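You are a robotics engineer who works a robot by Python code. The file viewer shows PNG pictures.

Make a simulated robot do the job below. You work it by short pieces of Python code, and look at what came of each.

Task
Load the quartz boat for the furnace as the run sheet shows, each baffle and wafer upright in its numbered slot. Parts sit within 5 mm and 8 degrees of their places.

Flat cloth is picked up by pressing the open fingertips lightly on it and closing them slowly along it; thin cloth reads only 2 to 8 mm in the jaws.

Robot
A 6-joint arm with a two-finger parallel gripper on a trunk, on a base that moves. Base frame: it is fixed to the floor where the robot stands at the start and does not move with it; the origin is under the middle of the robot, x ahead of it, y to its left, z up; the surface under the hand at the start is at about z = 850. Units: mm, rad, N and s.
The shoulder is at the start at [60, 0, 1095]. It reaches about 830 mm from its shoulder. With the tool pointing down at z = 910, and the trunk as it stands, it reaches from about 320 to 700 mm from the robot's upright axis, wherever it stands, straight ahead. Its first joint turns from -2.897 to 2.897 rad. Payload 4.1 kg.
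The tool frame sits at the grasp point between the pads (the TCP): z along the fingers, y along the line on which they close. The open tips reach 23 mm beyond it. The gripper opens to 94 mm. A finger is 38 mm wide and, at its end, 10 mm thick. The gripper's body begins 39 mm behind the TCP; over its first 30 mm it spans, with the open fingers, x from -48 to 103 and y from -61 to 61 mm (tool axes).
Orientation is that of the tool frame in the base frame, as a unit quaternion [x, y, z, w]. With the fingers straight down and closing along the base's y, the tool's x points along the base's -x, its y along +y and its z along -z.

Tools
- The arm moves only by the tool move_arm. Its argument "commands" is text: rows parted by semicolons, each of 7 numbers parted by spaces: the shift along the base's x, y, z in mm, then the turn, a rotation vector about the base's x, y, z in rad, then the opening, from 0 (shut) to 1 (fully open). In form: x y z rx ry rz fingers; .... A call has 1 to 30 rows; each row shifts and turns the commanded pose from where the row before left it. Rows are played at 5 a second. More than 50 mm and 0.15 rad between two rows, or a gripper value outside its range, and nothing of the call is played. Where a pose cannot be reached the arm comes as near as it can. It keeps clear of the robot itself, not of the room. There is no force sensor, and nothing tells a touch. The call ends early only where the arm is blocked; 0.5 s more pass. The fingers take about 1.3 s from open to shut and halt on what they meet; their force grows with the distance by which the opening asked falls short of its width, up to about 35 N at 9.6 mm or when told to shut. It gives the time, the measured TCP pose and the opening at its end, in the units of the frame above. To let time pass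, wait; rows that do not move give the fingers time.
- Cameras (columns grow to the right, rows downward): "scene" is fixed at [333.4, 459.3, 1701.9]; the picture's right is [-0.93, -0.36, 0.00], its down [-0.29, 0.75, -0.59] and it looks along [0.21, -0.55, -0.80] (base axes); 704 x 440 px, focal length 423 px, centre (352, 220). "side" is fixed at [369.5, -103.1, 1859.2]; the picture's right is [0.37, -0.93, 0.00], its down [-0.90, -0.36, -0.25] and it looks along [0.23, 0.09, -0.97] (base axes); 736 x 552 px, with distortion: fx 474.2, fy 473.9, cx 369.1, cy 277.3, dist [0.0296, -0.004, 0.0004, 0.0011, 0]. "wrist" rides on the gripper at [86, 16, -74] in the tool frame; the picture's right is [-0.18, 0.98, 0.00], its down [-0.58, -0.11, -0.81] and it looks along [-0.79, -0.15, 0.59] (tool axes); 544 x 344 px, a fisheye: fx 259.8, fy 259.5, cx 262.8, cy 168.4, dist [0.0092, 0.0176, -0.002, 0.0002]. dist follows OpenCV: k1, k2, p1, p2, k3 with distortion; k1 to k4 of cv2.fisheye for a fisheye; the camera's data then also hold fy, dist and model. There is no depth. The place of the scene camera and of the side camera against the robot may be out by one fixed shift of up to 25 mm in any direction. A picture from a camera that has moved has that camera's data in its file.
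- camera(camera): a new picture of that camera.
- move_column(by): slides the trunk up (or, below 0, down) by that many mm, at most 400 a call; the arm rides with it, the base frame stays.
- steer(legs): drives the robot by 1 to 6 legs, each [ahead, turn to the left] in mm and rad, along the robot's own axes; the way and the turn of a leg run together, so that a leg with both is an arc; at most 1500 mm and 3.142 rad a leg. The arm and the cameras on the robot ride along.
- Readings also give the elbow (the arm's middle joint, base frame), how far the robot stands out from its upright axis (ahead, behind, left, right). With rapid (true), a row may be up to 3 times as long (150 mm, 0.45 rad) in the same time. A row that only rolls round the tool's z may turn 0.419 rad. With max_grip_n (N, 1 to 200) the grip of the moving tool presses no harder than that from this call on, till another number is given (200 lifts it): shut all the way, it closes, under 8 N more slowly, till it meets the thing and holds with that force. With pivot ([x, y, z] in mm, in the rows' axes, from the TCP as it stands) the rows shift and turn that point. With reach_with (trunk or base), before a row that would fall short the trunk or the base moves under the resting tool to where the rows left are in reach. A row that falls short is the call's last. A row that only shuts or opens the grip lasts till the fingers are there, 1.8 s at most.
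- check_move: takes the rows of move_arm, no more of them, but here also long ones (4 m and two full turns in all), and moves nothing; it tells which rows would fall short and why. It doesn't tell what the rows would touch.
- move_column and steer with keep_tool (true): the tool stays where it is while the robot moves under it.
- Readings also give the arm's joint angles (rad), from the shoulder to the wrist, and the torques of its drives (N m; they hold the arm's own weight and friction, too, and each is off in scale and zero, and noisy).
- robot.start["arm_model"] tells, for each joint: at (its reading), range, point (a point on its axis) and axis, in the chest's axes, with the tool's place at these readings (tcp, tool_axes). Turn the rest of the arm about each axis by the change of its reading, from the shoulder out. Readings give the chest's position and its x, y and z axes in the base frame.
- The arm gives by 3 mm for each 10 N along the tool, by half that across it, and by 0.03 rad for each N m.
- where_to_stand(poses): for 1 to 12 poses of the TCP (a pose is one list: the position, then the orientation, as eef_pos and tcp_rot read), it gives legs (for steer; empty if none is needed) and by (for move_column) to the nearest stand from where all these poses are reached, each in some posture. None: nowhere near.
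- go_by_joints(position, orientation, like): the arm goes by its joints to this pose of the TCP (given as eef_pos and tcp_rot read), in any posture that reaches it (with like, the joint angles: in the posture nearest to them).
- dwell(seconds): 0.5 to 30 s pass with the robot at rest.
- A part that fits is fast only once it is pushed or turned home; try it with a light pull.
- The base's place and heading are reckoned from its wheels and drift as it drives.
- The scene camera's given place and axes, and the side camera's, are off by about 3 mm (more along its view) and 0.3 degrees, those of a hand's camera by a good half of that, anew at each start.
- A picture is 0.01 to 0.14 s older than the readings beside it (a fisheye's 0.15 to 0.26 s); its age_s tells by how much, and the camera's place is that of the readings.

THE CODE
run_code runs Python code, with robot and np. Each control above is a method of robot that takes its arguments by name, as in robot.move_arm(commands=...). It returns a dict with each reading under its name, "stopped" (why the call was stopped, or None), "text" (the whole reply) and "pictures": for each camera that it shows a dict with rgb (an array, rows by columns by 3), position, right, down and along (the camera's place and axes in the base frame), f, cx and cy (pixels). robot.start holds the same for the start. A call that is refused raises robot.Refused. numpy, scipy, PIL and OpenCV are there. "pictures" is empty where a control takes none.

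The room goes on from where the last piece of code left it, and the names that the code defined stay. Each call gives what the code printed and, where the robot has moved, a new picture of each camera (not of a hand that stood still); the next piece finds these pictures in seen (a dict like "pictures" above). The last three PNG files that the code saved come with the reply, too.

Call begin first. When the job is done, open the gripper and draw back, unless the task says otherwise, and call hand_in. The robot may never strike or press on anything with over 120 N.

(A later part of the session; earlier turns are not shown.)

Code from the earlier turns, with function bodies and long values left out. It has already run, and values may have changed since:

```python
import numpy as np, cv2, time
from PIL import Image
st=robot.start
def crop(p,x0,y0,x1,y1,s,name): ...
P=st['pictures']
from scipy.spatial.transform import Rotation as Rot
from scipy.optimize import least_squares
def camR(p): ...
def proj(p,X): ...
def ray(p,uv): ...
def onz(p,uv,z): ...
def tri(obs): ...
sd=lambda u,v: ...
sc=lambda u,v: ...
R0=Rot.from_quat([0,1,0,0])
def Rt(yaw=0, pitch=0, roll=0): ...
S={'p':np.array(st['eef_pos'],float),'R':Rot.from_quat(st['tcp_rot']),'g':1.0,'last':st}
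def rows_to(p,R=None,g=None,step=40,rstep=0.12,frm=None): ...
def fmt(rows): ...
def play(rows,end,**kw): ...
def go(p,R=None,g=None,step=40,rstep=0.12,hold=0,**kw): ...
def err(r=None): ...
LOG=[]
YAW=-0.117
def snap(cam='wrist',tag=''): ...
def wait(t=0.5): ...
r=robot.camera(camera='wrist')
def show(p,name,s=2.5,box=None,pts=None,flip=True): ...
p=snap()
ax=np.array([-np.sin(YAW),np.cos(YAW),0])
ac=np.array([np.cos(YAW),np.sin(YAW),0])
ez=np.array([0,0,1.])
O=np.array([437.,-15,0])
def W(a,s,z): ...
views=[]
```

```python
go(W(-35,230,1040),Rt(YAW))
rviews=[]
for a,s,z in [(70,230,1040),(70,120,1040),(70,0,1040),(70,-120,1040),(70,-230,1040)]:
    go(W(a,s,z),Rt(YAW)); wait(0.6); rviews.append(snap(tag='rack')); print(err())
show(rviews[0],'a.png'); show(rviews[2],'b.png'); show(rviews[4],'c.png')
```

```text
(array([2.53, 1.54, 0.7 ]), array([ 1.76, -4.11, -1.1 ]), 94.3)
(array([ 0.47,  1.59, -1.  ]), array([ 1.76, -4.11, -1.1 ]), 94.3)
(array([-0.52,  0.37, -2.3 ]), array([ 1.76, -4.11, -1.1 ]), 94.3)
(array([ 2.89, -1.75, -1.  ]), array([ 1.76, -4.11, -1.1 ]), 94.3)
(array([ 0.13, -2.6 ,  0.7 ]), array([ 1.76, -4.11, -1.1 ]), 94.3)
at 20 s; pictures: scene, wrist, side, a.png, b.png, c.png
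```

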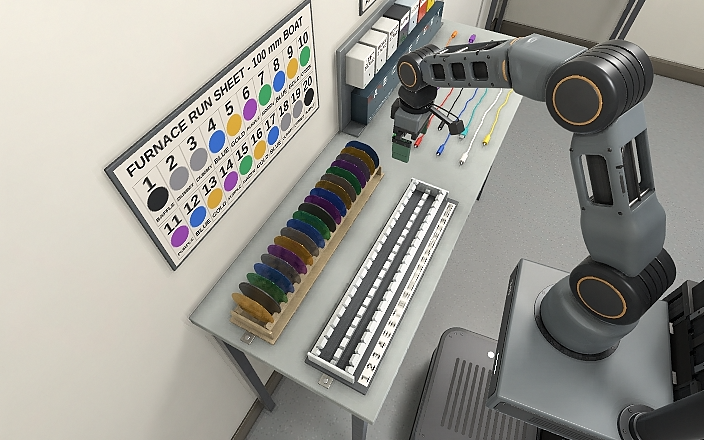

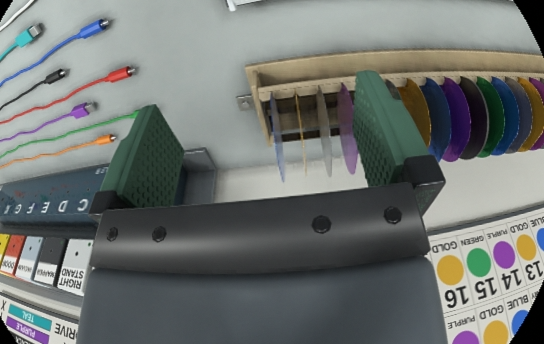

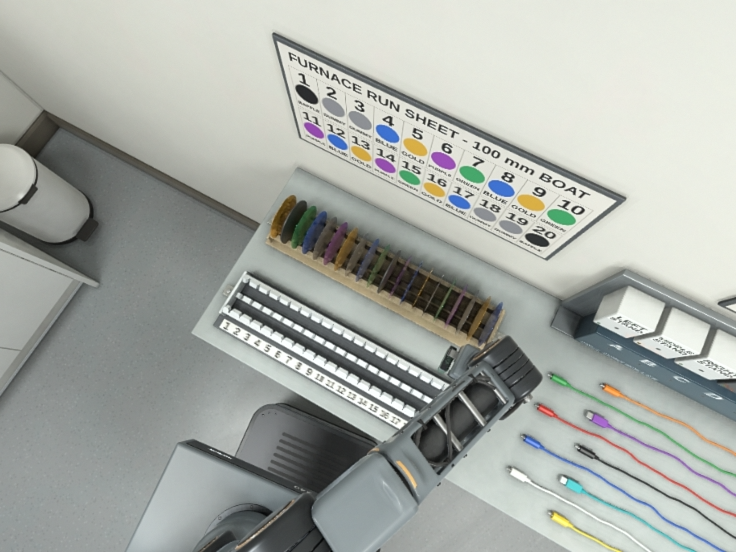

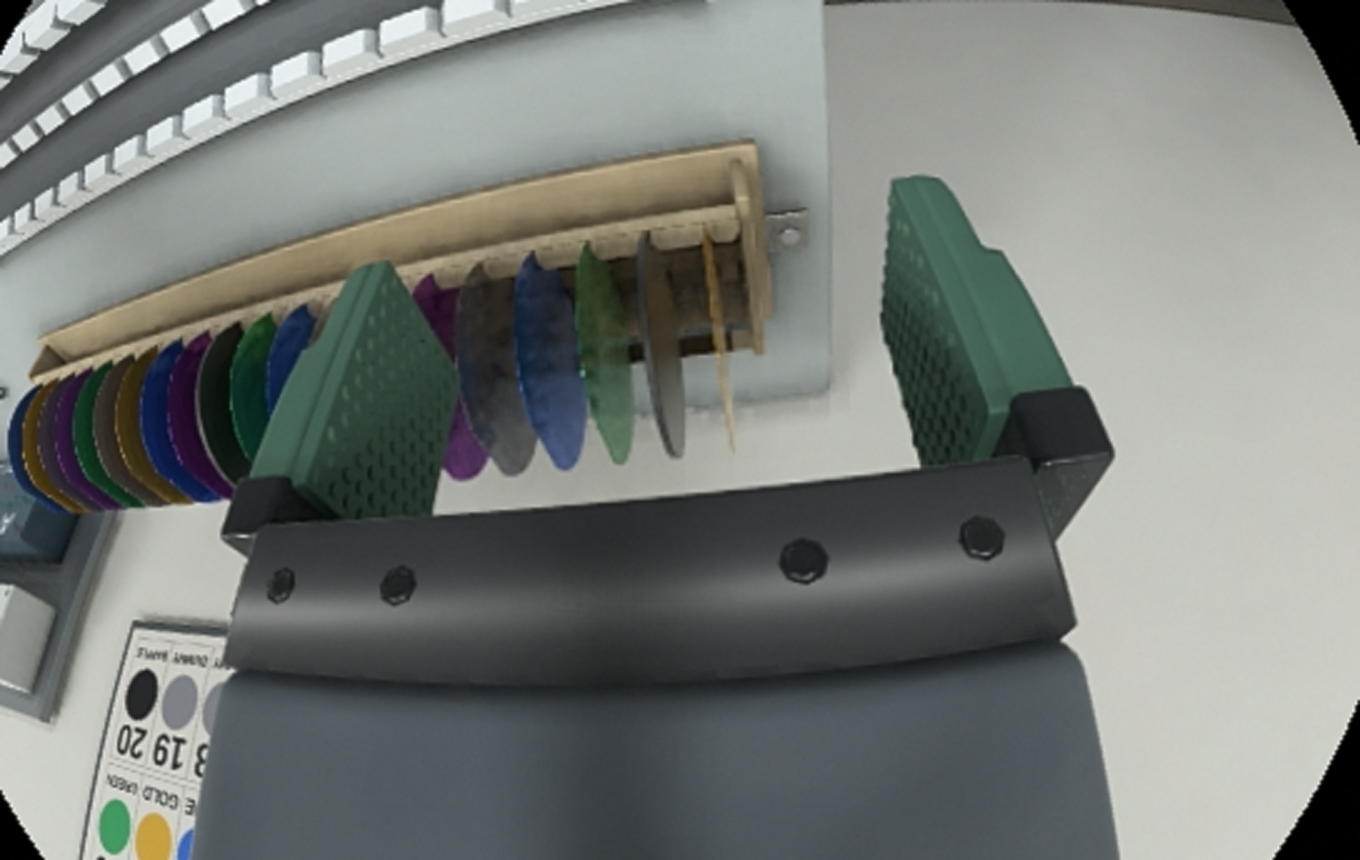

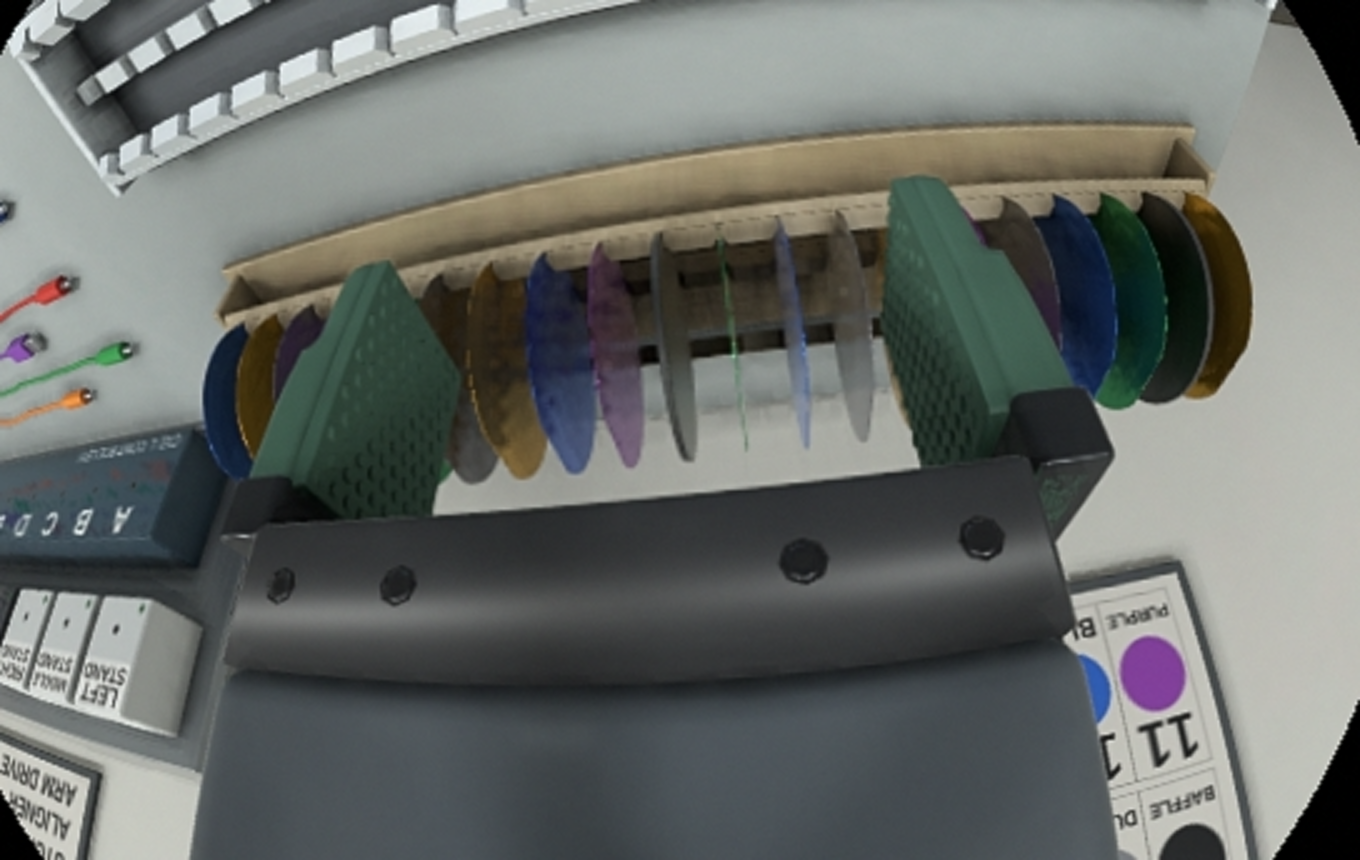

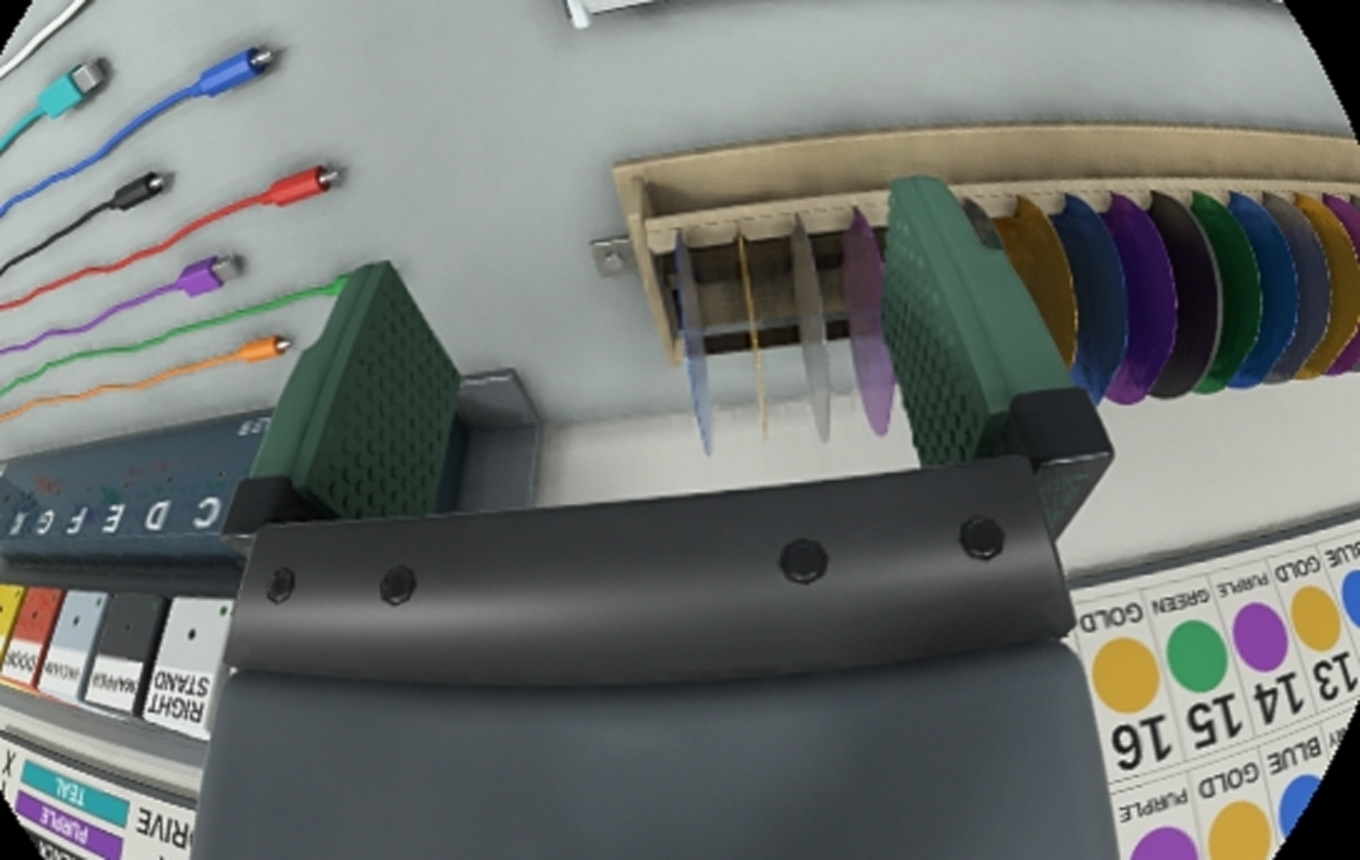

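```python
go(W(0,-230,1040),Rt(YAW))
go(W(0,-290,1000),Rt(YAW+np.pi/2)); 
go(W(0,-290,950),Rt(YAW+np.pi/2)); wait(0.6); v1=snap(tag='axis'); print(err())
go(W(0,-200,960),Rt(YAW+np.pi/2)); wait(0.6); v2=snap(tag='axis'); print(err())
go(W(0,-200,1000),Rt(YAW+np.pi/2))
go(W(-20,-200,1000),Rt(YAW))
go(W(-50,-230,960),Rt(YAW,0.45)); wait(0.6); v3=snap(tag='top'); print(err())
show(v1,'a.png',4,(120,0,440,220)); show(v2,'b.png',4,(120,0,440,220)); show(v3,'c.png',4,(120,0,440,220))
```

```text
(array([-0.45, -1.98, -0.9 ]), array([4.32, 1.16, 0.98]), 94.3)
(array([-0.25,  0.63, -1.7 ]), array([1.49, 1.33, 0.98]), 94.3)
(array([-1.29, -0.21,  0.1 ]), array([-1.17, -3.24, -3.95]), 94.3)
at 33 s; pictures: scene, wrist, side, a.png, b.png, c.png
```

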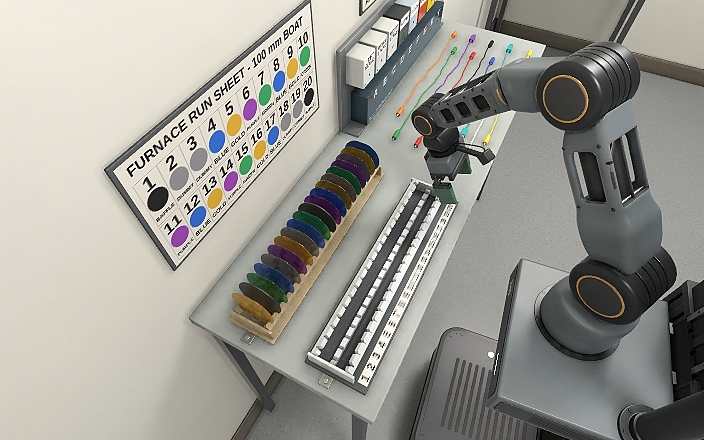

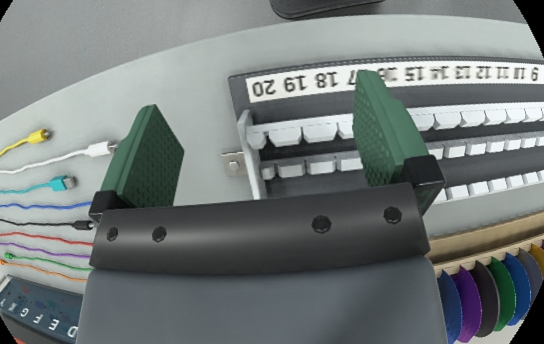

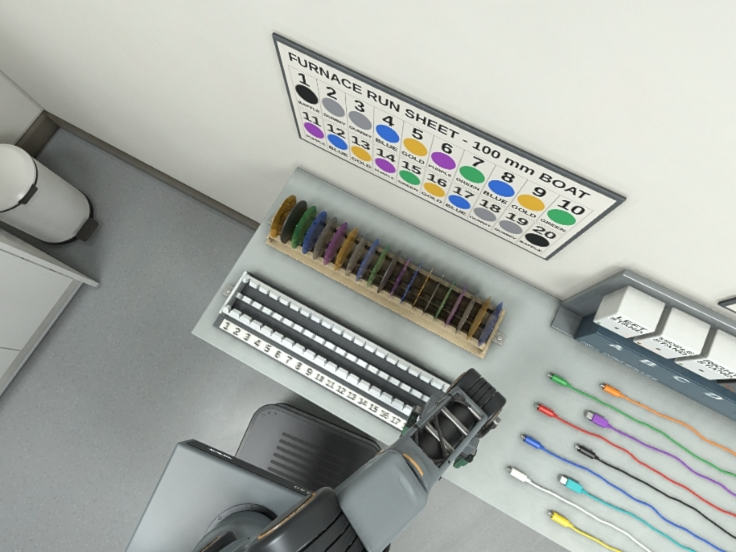

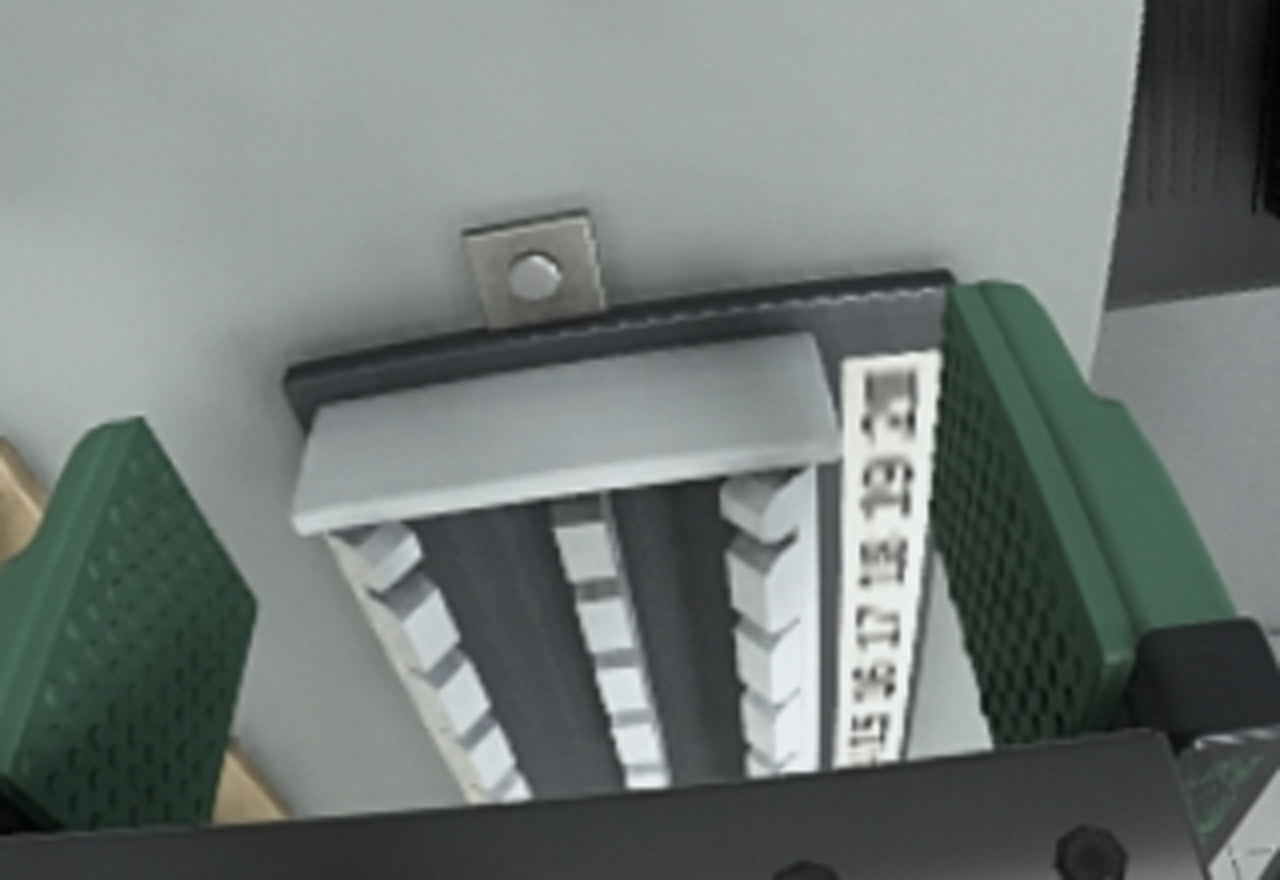

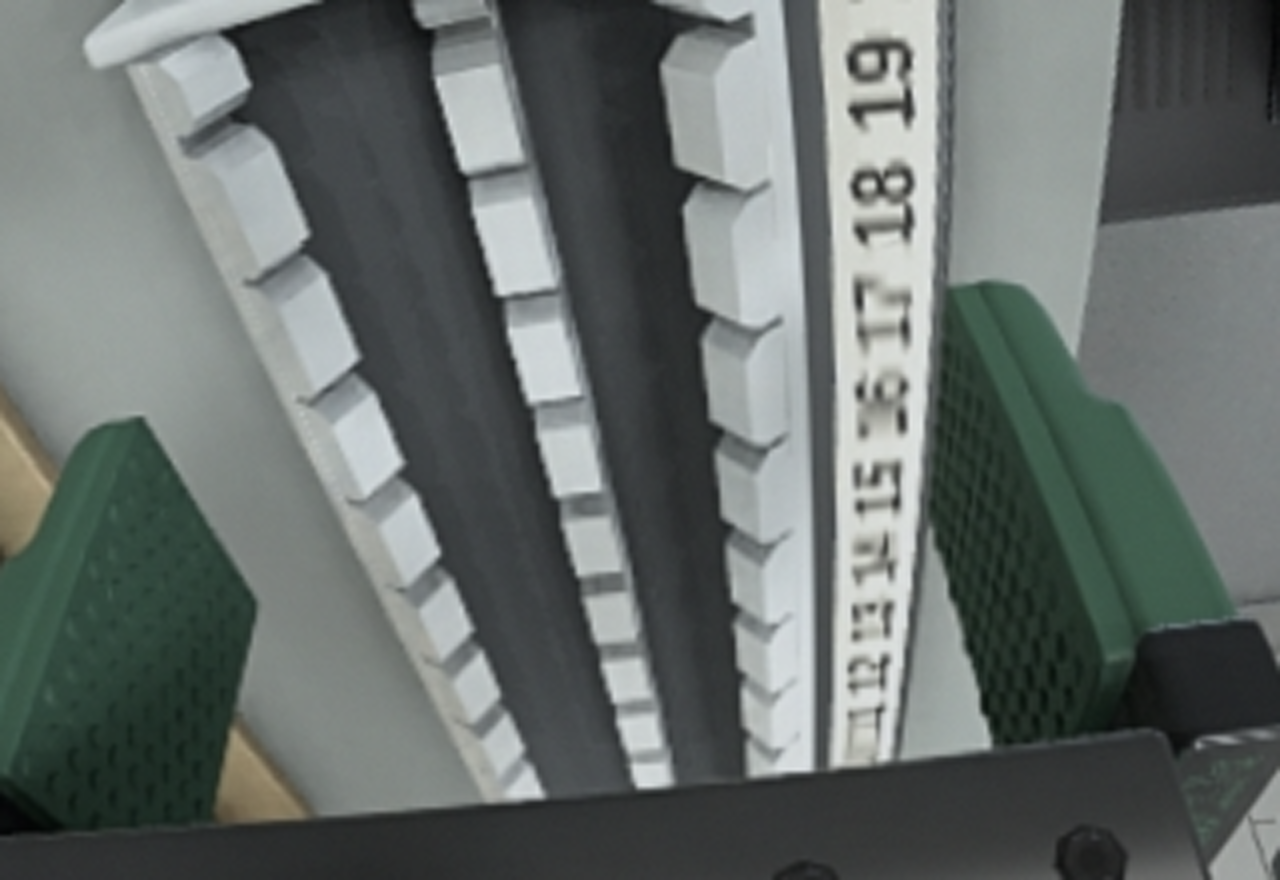

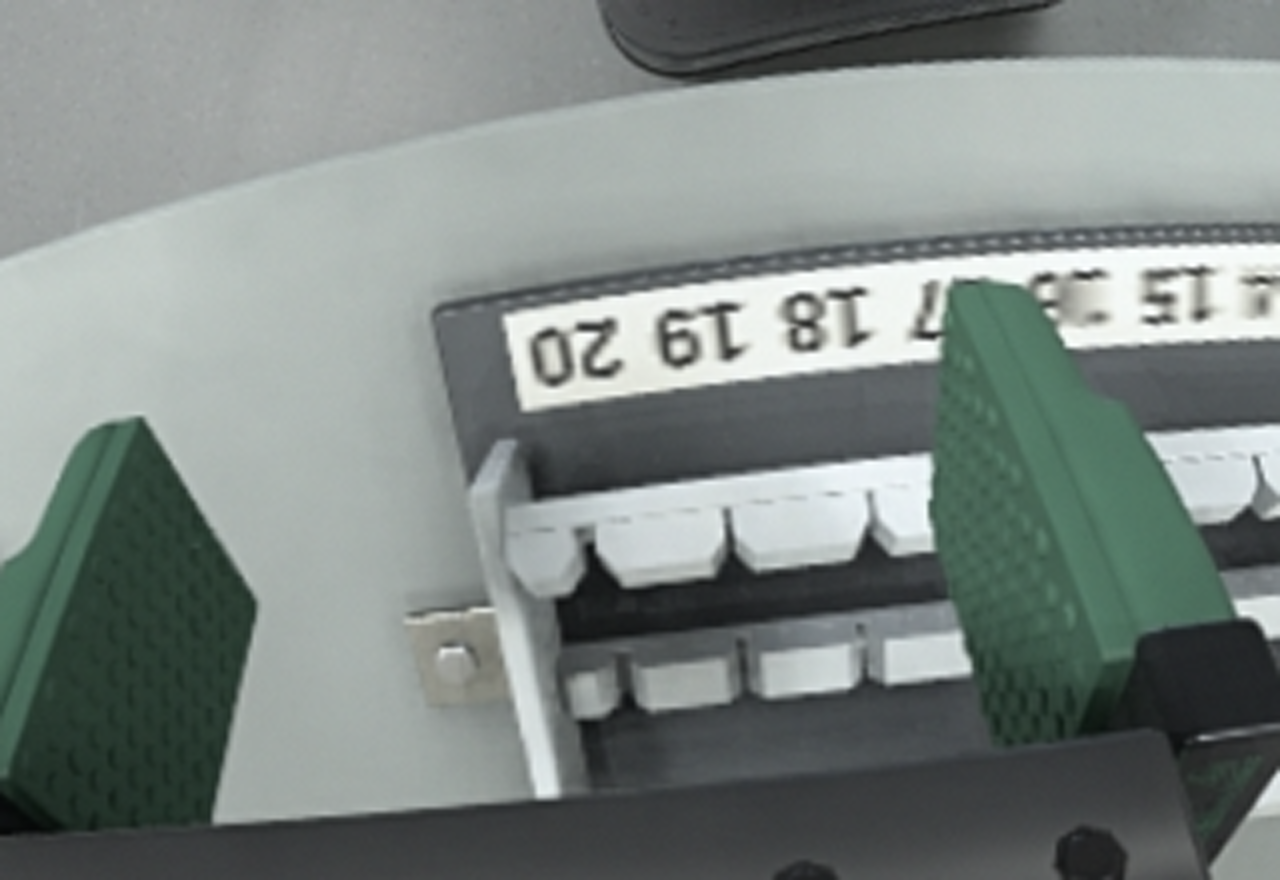

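```python
c4=lambda u,v:(120+(u+.5)/4-.5,(v+.5)/4-.5)
c25=lambda u,v:((u+.5)/2.5-.5,(v+.5)/2.5-.5)
def L(X): 
    X=np.atleast_2d(X)-O; return np.stack([X@ac,X@ax,X[:,2]],1)
v0=LOG[0]
T={'screwR':[(v1,c4(535,276)),(v3,c4(455,661)),(views[0],c25(535,254)),(v0,c25(486,177))],
'label R in':[(v1,c4(842,360)),(v3,c4(522,412)),(views[0],c25(569,93)),(v0,c25(506,33))],
'label R out':[(v3,c4(503,316)),(views[0],c25(547,27)),(v1,c4(942,351))],
'plate R near':[(v3,c4(434,315)),(views[0],c25(495,28)),(v1,c4(950,286))],
'end near top outer':[(v1,c4(838,440)),(v3,c4(472,488)),(views[0],c25(536,172)),(v0,c25(476,92))],
'end far top inner':[(v1,c4(300,536)),(v2,c4(92,71)),(views[0],c25(636,414)),(v0,c25(574,312))],
'near slot19 bottom':[(v3,c4(727,510)),(views[0],c25(723,178)),(v0,c25(623,86)),(v2,c4(772,181))],
'near slot18 bottom':[(v3,c4(870,492)),(views[0],c25(829,164)),(v0,c25(707,69)),(v2,c4(783,317))],
'mid slot19 bottom':[(v3,c4(741,640)),(views[0],c25(732,238)),(v0,c25(646,148))],
'mid tooth 19-18 top near, -s':[(v3,c4(759,657)),(views[0],c25(745,259)),(v2,c4(535,168))],
'mid tooth 19-18 top far, +s':[(v3,c4(853,690)),(views[0],c25(815,274)),(v2,c4(498,296))],
'rack screwR':[(rviews[4],c25(612,258)),(v0,c25(603,435)),(P['wrist'],(202,118))],
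'rack corner R':[(rviews[4],c25(614,166)),(v0,c25(601,378)),(views[0],c25(651,458))],
'rack corner L':[(rviews[0],c25(756,146)),(views[4],c25(794,441)),(rviews[2],c25(1194,131))],
'label L in':[(views[4],c25(712,61)),(views[4],c25(712,61))],
}
for k,o in T.items():
    if k=='label L in': print(k,L(onz(views[4],o[0][1],856))); continue
    X,e=tri(o); print(k,L(X),np.array(e).tolist())
print(L(onz(views[4],c25(820,209),854)),L(onz(rviews[0],c25(790,235),854)))
```

```text
screwR [[   7.52 -276.43  854.91]] [[3.0, -2.2], [-0.3, 0.7], [0.9, -0.3], [0.9, 1.9]]
label R in [[ -48.75 -248.77  857.15]] [[2.6, -1.6], [0.4, 0.3], [0.7, -0.6], [0.8, 2.4]]
label R out [[ -68.6  -248.97  858.04]] [[0.3, 1.1], [1.3, 0.6], [1.8, -1.0]]
plate R near [[ -70.8  -263.08  855.34]] [[0.7, 1.2], [1.5, 1.0], [2.6, -1.4]]
end near top outer [[ -42.47 -255.22  887.87]] [[3.3, -2.0], [0.5, 1.3], [1.5, -0.4], [0.4, 1.8]]
end far top inner [[  58.95 -251.33  889.16]] [[0.9, -2.1], [3.6, -2.5], [1.3, 0.4], [0.7, 3.3]]
near slot19 bottom [[ -33.15 -210.53  888.65]] [[0.2, 0.3], [1.1, -1.7], [0.6, 2.6], [2.0, -2.0]]
near slot18 bottom [[ -33.5  -184.5   888.09]] [[0.2, 0.1], [0.4, -1.7], [1.2, 3.2], [2.0, -1.9]]
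mid slot19 bottom [[  -0.61 -210.67  872.1 ]] [[-0.4, -1.8], [0.6, -1.0], [-0.0, 2.5]]
mid tooth 19-18 top near, -s [[   5.38 -208.41  873.89]] [[-1.4, 1.0], [-0.6, -2.1], [-0.5, 2.5]]
mid tooth 19-18 top far, +s [[  15.59 -187.34  874.75]] [[0.9, 1.2], [-0.5, -0.5], [0.8, -0.7]]
rack screwR [[ 191.08 -276.38  851.89]] [[-1.0, -0.6], [-0.3, 0.3], [1.0, 0.2]]
rack corner R [[ 133.74 -261.32  857.62]] [[-0.9, -0.2], [0.4, 0.8], [0.5, -0.6]]
rack corner L [[136.83 267.84 855.79]] [[0.5, -0.6], [-0.4, 0.2], [-0.1, 0.3]]
label L in [[-50.09 252.43 856.  ]]
[[  6.56 280.48 854.  ]] [[192.57 280.02 854.  ]]
at 33 s; pictures: none, as the robot has not moved
```

```python
import os; print(os.cpu_count())
from scipy.ndimage import map_coordinates, gaussian_filter
# boat model, in own frame: a across, s along, z absolute
B0=dict(zc=917.,phi=0.96,ht=9.,hs=4.5,cw=3.,wt=5.,hr=5.,g=1.6,gb=4.,pitch=25.,Le=253.,te=4.,we=50.,ze=889.,zp=857.,l0=-76.,l1=-57.,Ls=250.,p0=-79.,p1=54.,Lp=264.)
def slot_s(k,B): return (10.5-k)*B['pitch']
def box(a0,a1,s0,s1,z0,z1):
    V=np.array([[a,s,z] for a in(a0,a1) for s in(s0,s1) for z in(z0,z1)],float)
    F=[[0,1,3,2],[4,6,7,5],[0,4,5,1],[2,3,7,6],[0,2,6,4],[1,5,7,3]]
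    return V,F
def prism(poly,phi,B):
    # poly in (s,r), extruded tangentially
    er=np.array([np.sin(phi),0,-np.cos(phi)]); et=np.array([np.cos(phi),0,np.sin(phi)]); c=np.array([0,0,B['zc']])
    poly=np.array(poly); n=len(poly)
    Q=c+poly[:,1:2]*er+poly[:,0:1]*np.array([0,1.,0])
    V=np.vstack([Q-B['wt']*et,Q+B['wt']*et])
    F=[list(range(n)),list(range(n,2*n))]+[[i,(i+1)%n,n+(i+1)%n,n+i] for i in range(n)]
    return V,F
def boat_solids(B):
    out=[]
    for ci,phi in enumerate((-B['phi'],0,B['phi'])):
        out.append(('rail%d'%ci,)+prism([(-B['Le'],50),(B['Le'],50),(B['Le'],50+B['hr']),(-B['Le'],50+B['hr'])],phi,B))
        for k in range(0,21):
            hi=B['Le'] if k==0 else slot_s(k,B)-(B['gb'] if k in(1,20) else B['g'])/2
            lo=-B['Le'] if k==20 else slot_s(k+1,B)+(B['gb'] if k+1 in(1,20) else B['g'])/2
            out.append(('tooth%d'%ci,)+prism([(lo,50),(hi,50),(hi,50-B['hs']),(hi-B['cw'],50-B['ht']),(lo+B['cw'],50-B['ht']),(lo,50-B['hs'])],phi,B))
    for sg in(-1,1):
        out.append(('end',)+box(-B['we'],B['we'],*sorted([sg*B['Le'],sg*(B['Le']+B['te'])]),B['zp'],B['ze']))
    out.append(('label',)+box(B['l0'],B['l1'],-B['Ls'],B['Ls'],B['zp']-0.01,B['zp']+0.01))
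    out.append(('plate',)+box(B['p0'],B['p1'],-B['Lp'],B['Lp'],B['zp']-7,B['zp']))
    return out
def frame(f): # f=(x,y,yaw)
    R=Rot.from_euler('z',f[2]).as_matrix(); return R,np.array([f[0],f[1],0])
def toW(f,X): R,t=frame(f); return np.atleast_2d(X)@R.T+t
def toL(f,X): R,t=frame(f); return (np.atleast_2d(X)-t)@R
FB=np.array([*W(7.5,2,0)[:2],YAW])
def topo(sol):
    E=[];off=0;planes=[]
    for si,(nm,V,F) in enumerate(sol):
        c=V.mean(0); pl=[]; ed={}
        for fi,f in enumerate(F):
            n=np.cross(V[f[1]]-V[f[0]],V[f[2]]-V[f[0]]); n/=np.linalg.norm(n)
            if n@(V[f[0]]-c)<0:n=-n
            pl.append([*n,n@V[f[0]]])
            for i in range(len(f)): ed.setdefault(tuple(sorted((f[i],f[(i+1)%len(f)]))),[]).append(fi)
        while len(pl)<8: pl.append(pl[0])
        planes.append(pl)
        for (i,j),fs in ed.items(): E.append((off+i,off+j,si))
        off+=len(V)
    return np.array(E),np.array(planes)
def cast(planes,o,D):
    # first hit of rays o+t*D ; returns t, solid, face
    N=planes[:,:,:3].astype(np.float32); d=planes[:,:,3]
    num=(d-planes[:,:,:3]@o).astype(np.float32)
    T=[];Si=[];Fi=[]
    for i in range(0,len(D),3000):
        den=np.einsum('sfk,nk->nsf',N,D[i:i+3000].astype(np.float32)); den[np.abs(den)<1e-9]=1e-9
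        t=num[None]/den
        te=np.where(den<0,t,-1e9); tin=te.max(2); tout=np.where(den>0,t,1e9).min(2)
        tin2=np.where((tin<tout)&(tin>0),tin,1e9); s=tin2.argmin(1); ii=np.arange(len(s))
        T.append(tin2[ii,s]); Si.append(s); Fi.append(te[ii,s].argmax(1))
    return np.concatenate(T),np.concatenate(Si),np.concatenate(Fi)
def verts(sol): return np.vstack([s[1] for s in sol])
def samples(sol,step=3.):
    E,planes=topo(sol); V=verts(sol); I=[];J=[];Tt=[];Ss=[]
    for i,j,si in E:
        l=np.linalg.norm(V[i]-V[j])
        if l<2.5: continue
        n=max(1,int(l/step)); t=(np.arange(n)+.5)/n
        I+=[i]*n;J+=[j]*n;Tt+=list(t);Ss+=[si]*n
    return np.array(I),np.array(J),np.array(Tt),np.array(Ss),planes
def visible(p,f,sol,smp):
    I,J,Tt,Ss,planes=smp; V=verts(sol); X=V[I]*(1-Tt[:,None])+V[J]*Tt[:,None]
    o=toL(f,p['position'])[0]; uv=proj(p,toW(f,X)); h,w=p['rgb'].shape[:2]
    ok=(uv[:,0]>3)&(uv[:,0]<w-4)&(uv[:,1]>3)&(uv[:,1]<h-4)
    idx=np.where(ok)[0]; D=X[idx]-o; dist=np.linalg.norm(D,axis=1)
    t,_,_=cast(planes,o,D/dist[:,None]); return idx[t>dist-0.15],X
sol=boat_solids(B0); smp=samples(sol,1.5)
for p,n in [(views[0],'a.png'),(v2,'b.png'),(v3,'c.png')]:
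    idx,X=visible(p,FB,sol,smp); show(p,n,4,(120,0,440,220),[(toW(FB,X[idx]),(255,0,0))])
```

```text
2
at 33 s; pictures: a.png, b.png, c.png
```

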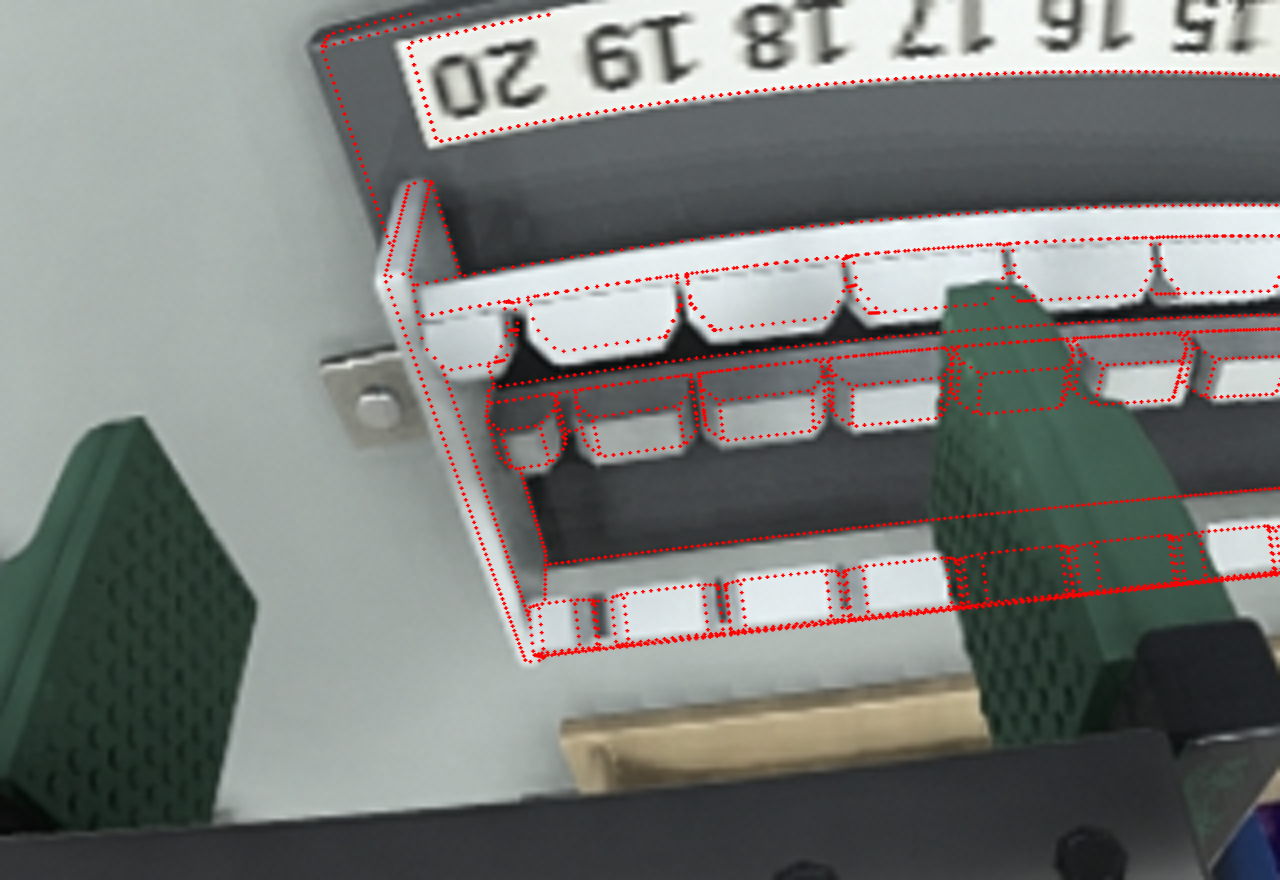

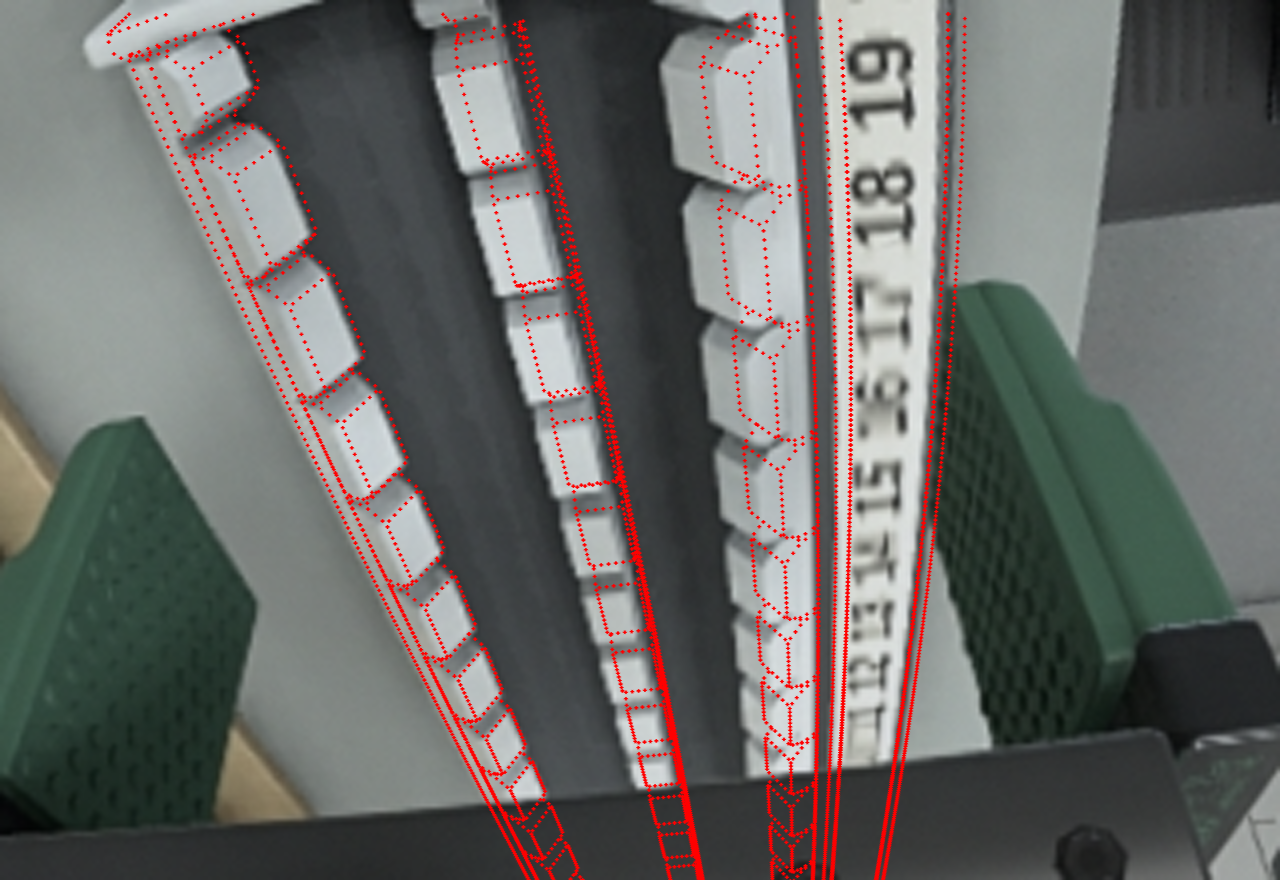

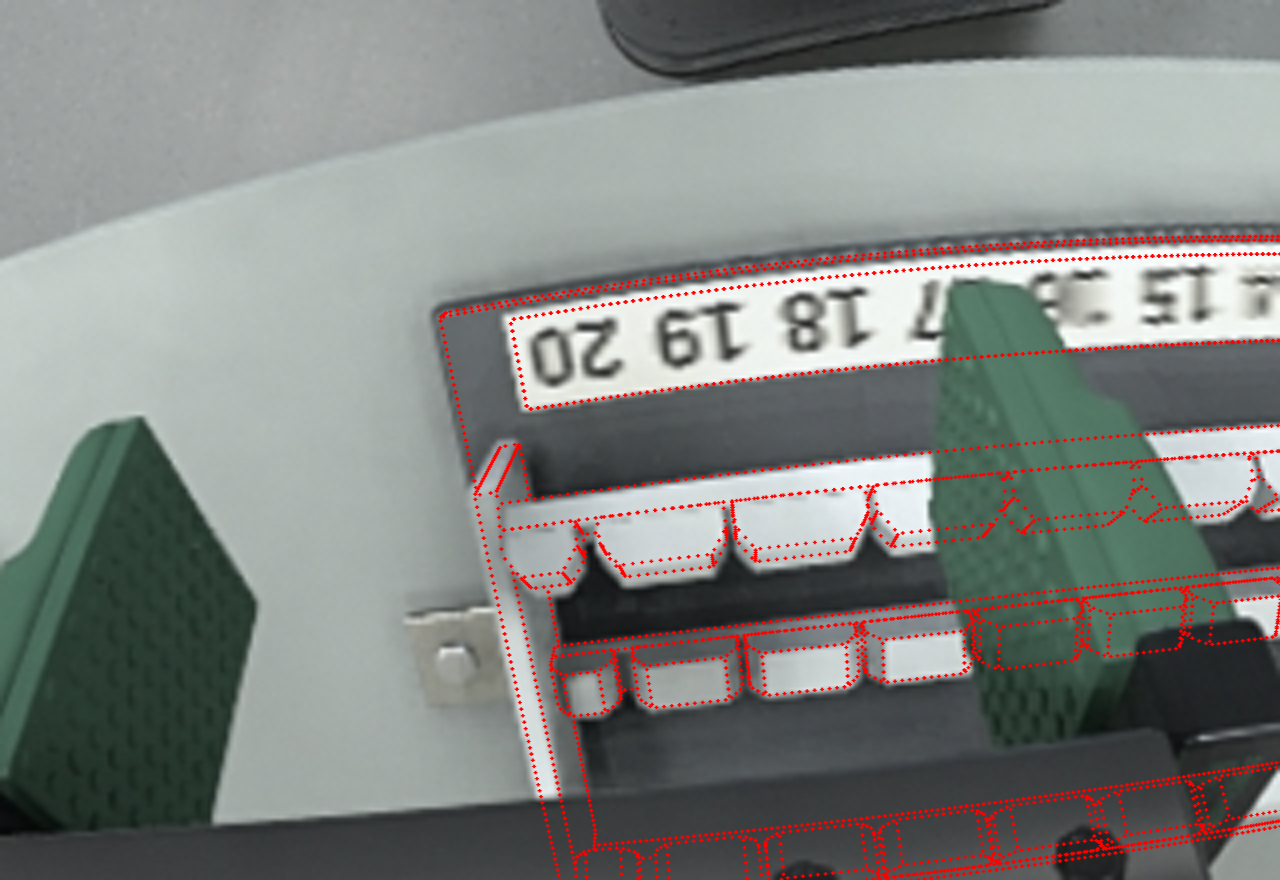

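```python
SS=3; HR=240
pw=views[0]
gu,gv=np.meshgrid((np.arange(544*SS)+.5)/SS-.5,(np.arange(HR*SS)+.5)/SS-.5)
pid=dict(pw); pid.update(right=np.array([1.,0,0]),down=np.array([0,1.,0]),along=np.array([0,0,1.]),position=np.zeros(3))
RAYS=ray(pid,np.stack([gu.ravel(),gv.ravel()],1)).reshape(HR*SS,544*SS,3).astype(np.float32)
def setpose(p,Rc,t):
    q=dict(p); q['right'],q['down'],q['along']=Rc; q['position']=np.array(t,float); return q
def perturb(p,d): # d: translation (base), rotation about camera centre (base axes)
    return setpose(p,camR(p)@Rot.from_rotvec(d[3:6]).as_matrix().T,p['position']+d[:3])
CL={}
def render(p,f,sol,planes):
    Rf,tf=frame(f); o=toL(f,p['position'])[0]; M=(camR(p)@Rf).astype(np.float32)
    Z=np.full(RAYS.shape[:2],1e9,np.float32); C=np.zeros(RAYS.shape[:2],np.int16)
    for si,(nm,V,F) in enumerate(sol):
        if np.ptp(V[:,1])>60:
            tt=np.linspace(0,1,25)[:,None,None]; Vs=V.copy(); Vs=np.repeat(V[None],25,0); Vs[:,:,1]=V[:,1].min()+tt[:,:,0]*np.ptp(V[:,1]); Vs=Vs.reshape(-1,3)
        else: Vs=V
        uv=proj(p,toW(f,Vs)); u0,v0=np.floor((uv.min(0)-2)*SS).astype(int); u1,v1=np.ceil((uv.max(0)+3)*SS).astype(int)
        u0=max(u0,0);v0=max(v0,0);u1=min(u1,544*SS);v1=min(v1,HR*SS)
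        if u1<=u0 or v1<=v0: continue
        pl=planes[si][:len(F)]; D=RAYS[v0:v1,u0:u1]; NM=(M@pl[:,:3].T.astype(np.float32)); num=(pl[:,3]-pl[:,:3]@o).astype(np.float32)
        tin=np.full(D.shape[:2],-1e9,np.float32); tout=np.full(D.shape[:2],1e9,np.float32); fi=np.zeros(D.shape[:2],np.int16)
        for k in range(len(F)):
            den=D@NM[:,k]; 
            with np.errstate(divide='ignore',invalid='ignore'): t=num[k]/den
            m=(den<0)&(t>tin); tin[m]=t[m]; fi[m]=CL.setdefault((nm,k),len(CL)+1)
            np.minimum(tout,np.where(den>0,t,1e9),out=tout)
        z=Z[v0:v1,u0:u1]; m=(tin<tout)&(tin>0)&(tin<z); z[m]=tin[m]; C[v0:v1,u0:u1][m]=fi[m]
    return Z,C
def gray(p): return p['rgb'][:HR].astype(np.float32).mean(2)
def gripmask(p):
    m=np.zeros((344,544),np.uint8)
    cv2.fillPoly(m,[np.array([(86,344),(86,206),(200,200),(300,192),(415,178),(440,250),(460,344)])],1)
    rgb=p['rgb'].astype(int)
    if p['width']>90:
        for poly in ([(84,220),(92,186),(116,136),(136,102),(158,100),(188,148),(178,210)],[(352,66),(380,66),(406,98),(428,150),(440,152),(449,185),(425,225),(363,190),(348,125)]):
            cv2.fillPoly(m,[np.array(poly)],1)
    else:
        g=((rgb[...,1]-rgb[...,0]>14)&(rgb[...,1]-rgb[...,2]>4)).astype(np.uint8); g[:60]=0; g[:,:190]=0; g[:,350:]=0
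        m|=cv2.dilate(g,np.ones((5,5),np.uint8))
    uu,vv=np.meshgrid(np.arange(544),np.arange(344)); m[np.hypot(uu-262.8,vv-168.4)>285]=1
    return m[:HR]>0
def discmask(p,discs,grow=2.0):
    m=np.zeros((HR,544),np.uint8); th=np.linspace(0,2*np.pi,48,endpoint=False)
    for c,e1,e2 in discs:
        n=np.cross(e1,e2)
        for off in(-grow,0,grow):
            uv=proj(p,c+n*off+(50+grow)*(np.cos(th)[:,None]*e1+np.sin(th)[:,None]*e2)); 
            cv2.fillPoly(m,[np.round(uv).astype(np.int32)],1); cv2.polylines(m,[np.round(uv).astype(np.int32)],True,1,2)
    return m>0
def predict(p,C,mask,sig=0.6):
    G=gray(p); ids=np.unique(C); cov=[]
    for c in ids: cov.append(cv2.GaussianBlur(cv2.resize((C==c).astype(np.float32),(544,HR),interpolation=cv2.INTER_AREA),(0,0),sig))
    cov=np.array(cov); near=cv2.dilate((cov[0]<0.9).astype(np.uint8),np.ones((9,9),np.uint8))>0
    use=near&~mask; A=cov[:,use].T; b=G[use]; w=np.ones(len(b),np.float32)
    for it in range(3):
        m=np.linalg.solve((A*w[:,None]).T@A+0.3*np.eye(len(ids)),(A*w[:,None]).T@b+0.3*130); w=1/(1+((A@m-b)/30)**2)
    return np.tensordot(m,cov,1)
def measure(p,f,sol,smp,mask,rng=3.,hw=3.,mincon=18):
    I,J,Tt,Ss,planes=smp; V=verts(sol); X=V[I]*(1-Tt[:,None])+V[J]*Tt[:,None]; Dd=V[J]-V[I]; Dd/=np.linalg.norm(Dd,axis=1,keepdims=True)
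    Z,C=render(p,f,sol,planes); Pd=predict(p,C,mask); G=gray(p)
    uv=proj(p,toW(f,X)); tg=proj(p,toW(f,X+0.1*Dd))-uv; ln=np.linalg.norm(tg,axis=1); tg/=ln[:,None]+1e-12; nr=np.stack([-tg[:,1],tg[:,0]],1)
    ok=(uv[:,0]>3)&(uv[:,0]<540)&(uv[:,1]>2)&(uv[:,1]<HR-4)&(ln>0.04)
    idx=np.where(ok)[0]; dist=np.linalg.norm(X[idx]-toL(f,p['position'])[0],axis=1)
    Zm=cv2.dilate(Z,np.ones((3,3),np.uint8)); zz=Zm[np.round((uv[idx,1]+.5)*SS-.5).astype(int),np.round((uv[idx,0]+.5)*SS-.5).astype(int)]
    idx=idx[(zz>dist-0.8)&(dist<330)]
    st_=0.25; k=np.arange(-hw-rng,hw+rng+.01,st_); nh=int(round(2*hw/st_))+1; ns=len(k)-nh+1
    pts=uv[idx,None,:]+k[None,:,None]*nr[idx,None,:]
    good=(map_coordinates(mask.astype(np.float32),[pts[...,1],pts[...,0]],order=1,cval=1).max(1)<0.3); idx=idx[good]; pts=pts[good]
    ob=map_coordinates(G,[pts[...,1],pts[...,0]],order=3,mode='nearest'); c0=(ns-1)//2
    pp=pts[:,c0:c0+nh]; pr=map_coordinates(Pd,[pp[...,1],pp[...,0]],order=3,mode='nearest')
    gp=np.gradient(pr,axis=1)/st_; con=np.abs(gp[:,nh//2-2:nh//2+3]).max(1)
    wdw=np.hanning(nh+2)[1:-1]**0.7; wdw/=wdw.sum()
    def nz(a): a=a-(a*wdw).sum(-1,keepdims=True); s=np.sqrt((a*a*wdw).sum(-1,keepdims=True))+1e-3; return a/s,s[...,0]
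    a,sa=nz(pr); b,sb=nz(np.lib.stride_tricks.sliding_window_view(ob,nh,axis=1))
    cc=(a[:,None,:]*b*wdw).sum(2); cc2=cc-0.15*np.abs(np.log(sb/sa[:,None]))
    j=cc2.argmax(1); ii=np.arange(len(j)); jj=np.clip(j,1,ns-2)
    y0,y1,y2=cc[ii,jj-1],cc[ii,jj],cc[ii,jj+1]; fr=np.clip(0.5*(y0-y2)/np.minimum(y0-2*y1+y2,-1e-6),-1,1)
    sh=(jj+fr-c0)*st_; rat=sb[ii,jj]/sa
    keep=(con>mincon)&(y1>0.88)&(j==jj)&(rat>0.45)&(rat<2.5)
    idx=idx[keep]; return dict(idx=idx,n=nr[idx],uv=uv[idx]+sh[keep,None]*nr[idx],w=np.minimum(con[keep]/40,1),Pd=Pd,sh=sh[keep])
def resid(p,f,V,smp,m):
    I,J,Tt=smp[0][m['idx']],smp[1][m['idx']],smp[2][m['idx']]
    return ((proj(p,toW(f,V[I]*(1-Tt[:,None])+V[J]*Tt[:,None]))-m['uv'])*m['n']).sum(1)*m['w']
def fitpose(p,f,sol,smp,mask,rngs=(4,2,1.5),p0=None,sp=2.0,sr=0.006,**kw):
    V=verts(sol); q=p if p0 is None else p0
    for rng in rngs:
        m=measure(q,f,sol,smp,mask,rng,**kw)
        d0=np.r_[q['position']-p['position'],Rot.from_matrix(camR(q).T@camR(p)).as_rotvec()]
        def fun(d):
            r=resid(perturb(p,d),f,V,smp,m); c=0.25*rng; r=np.sign(r)*c*np.sqrt(np.log1p((r/c)**2))
            return np.r_[r,d[:3]/sp*0.7,d[3:]/sr*0.7]
        s=least_squares(fun,d0,x_scale=[1,1,1,.005,.005,.005]); q=perturb(p,s.x)
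    r=resid(q,f,V,smp,m); return q,s.x,m,(len(r),float(np.median(np.abs(r))))
BV=[LOG[0]]+views+[v1,v2,v3]
B=dict(B0); B['ht']=10.5; sol=boat_solids(B); smp=samples(sol,1.5)
t0=time.time(); Q=[]
for p in BV:
    q,d,m,e=fitpose(p,FB,sol,smp,gripmask(p),rngs=(7,4,2)); Q.append(q); print(d[:3],d[3:]*1000,e,round(time.time()-t0,1))
```

```text
[-0.76  0.8  -2.71] [ -2.26 -16.61  -5.76] (2123, 0.2902640587278006) 2.9
[-2.05  0.76 -0.18] [ 3.23 -8.53 -3.59] (2057, 0.42640371450052833) 5.8
[-1.5  -0.67 -1.66] [  6.15 -20.3    2.89] (2631, 0.4549274508350033) 9.5
[-1.14  0.72 -0.56] [  7.39 -13.61   2.36] (3642, 0.4889180725198582) 14.2
[ 0.65 -0.14 -1.48] [ 2.92 -1.46 -1.27] (2989, 0.5270776111254215) 18.6
[-0.87 -1.95 -0.29] [  9.86 -10.41   3.02] (2475, 0.5507947425508046) 21.8
[-2.42  0.08  0.76] [-1.99 -2.02 -2.6 ] (1511, 0.5699383214463271) 24.0
[ 0.77  0.71 -1.03] [ 2.   15.32 -1.32] (1887, 0.34513458912725403) 26.4
[-6.09  1.1  -6.9 ] [ -4.04 -41.97  -5.8 ] (2441, 0.3861879770364953) 29.0
at 33 s; pictures: none, as the robot has not moved
```

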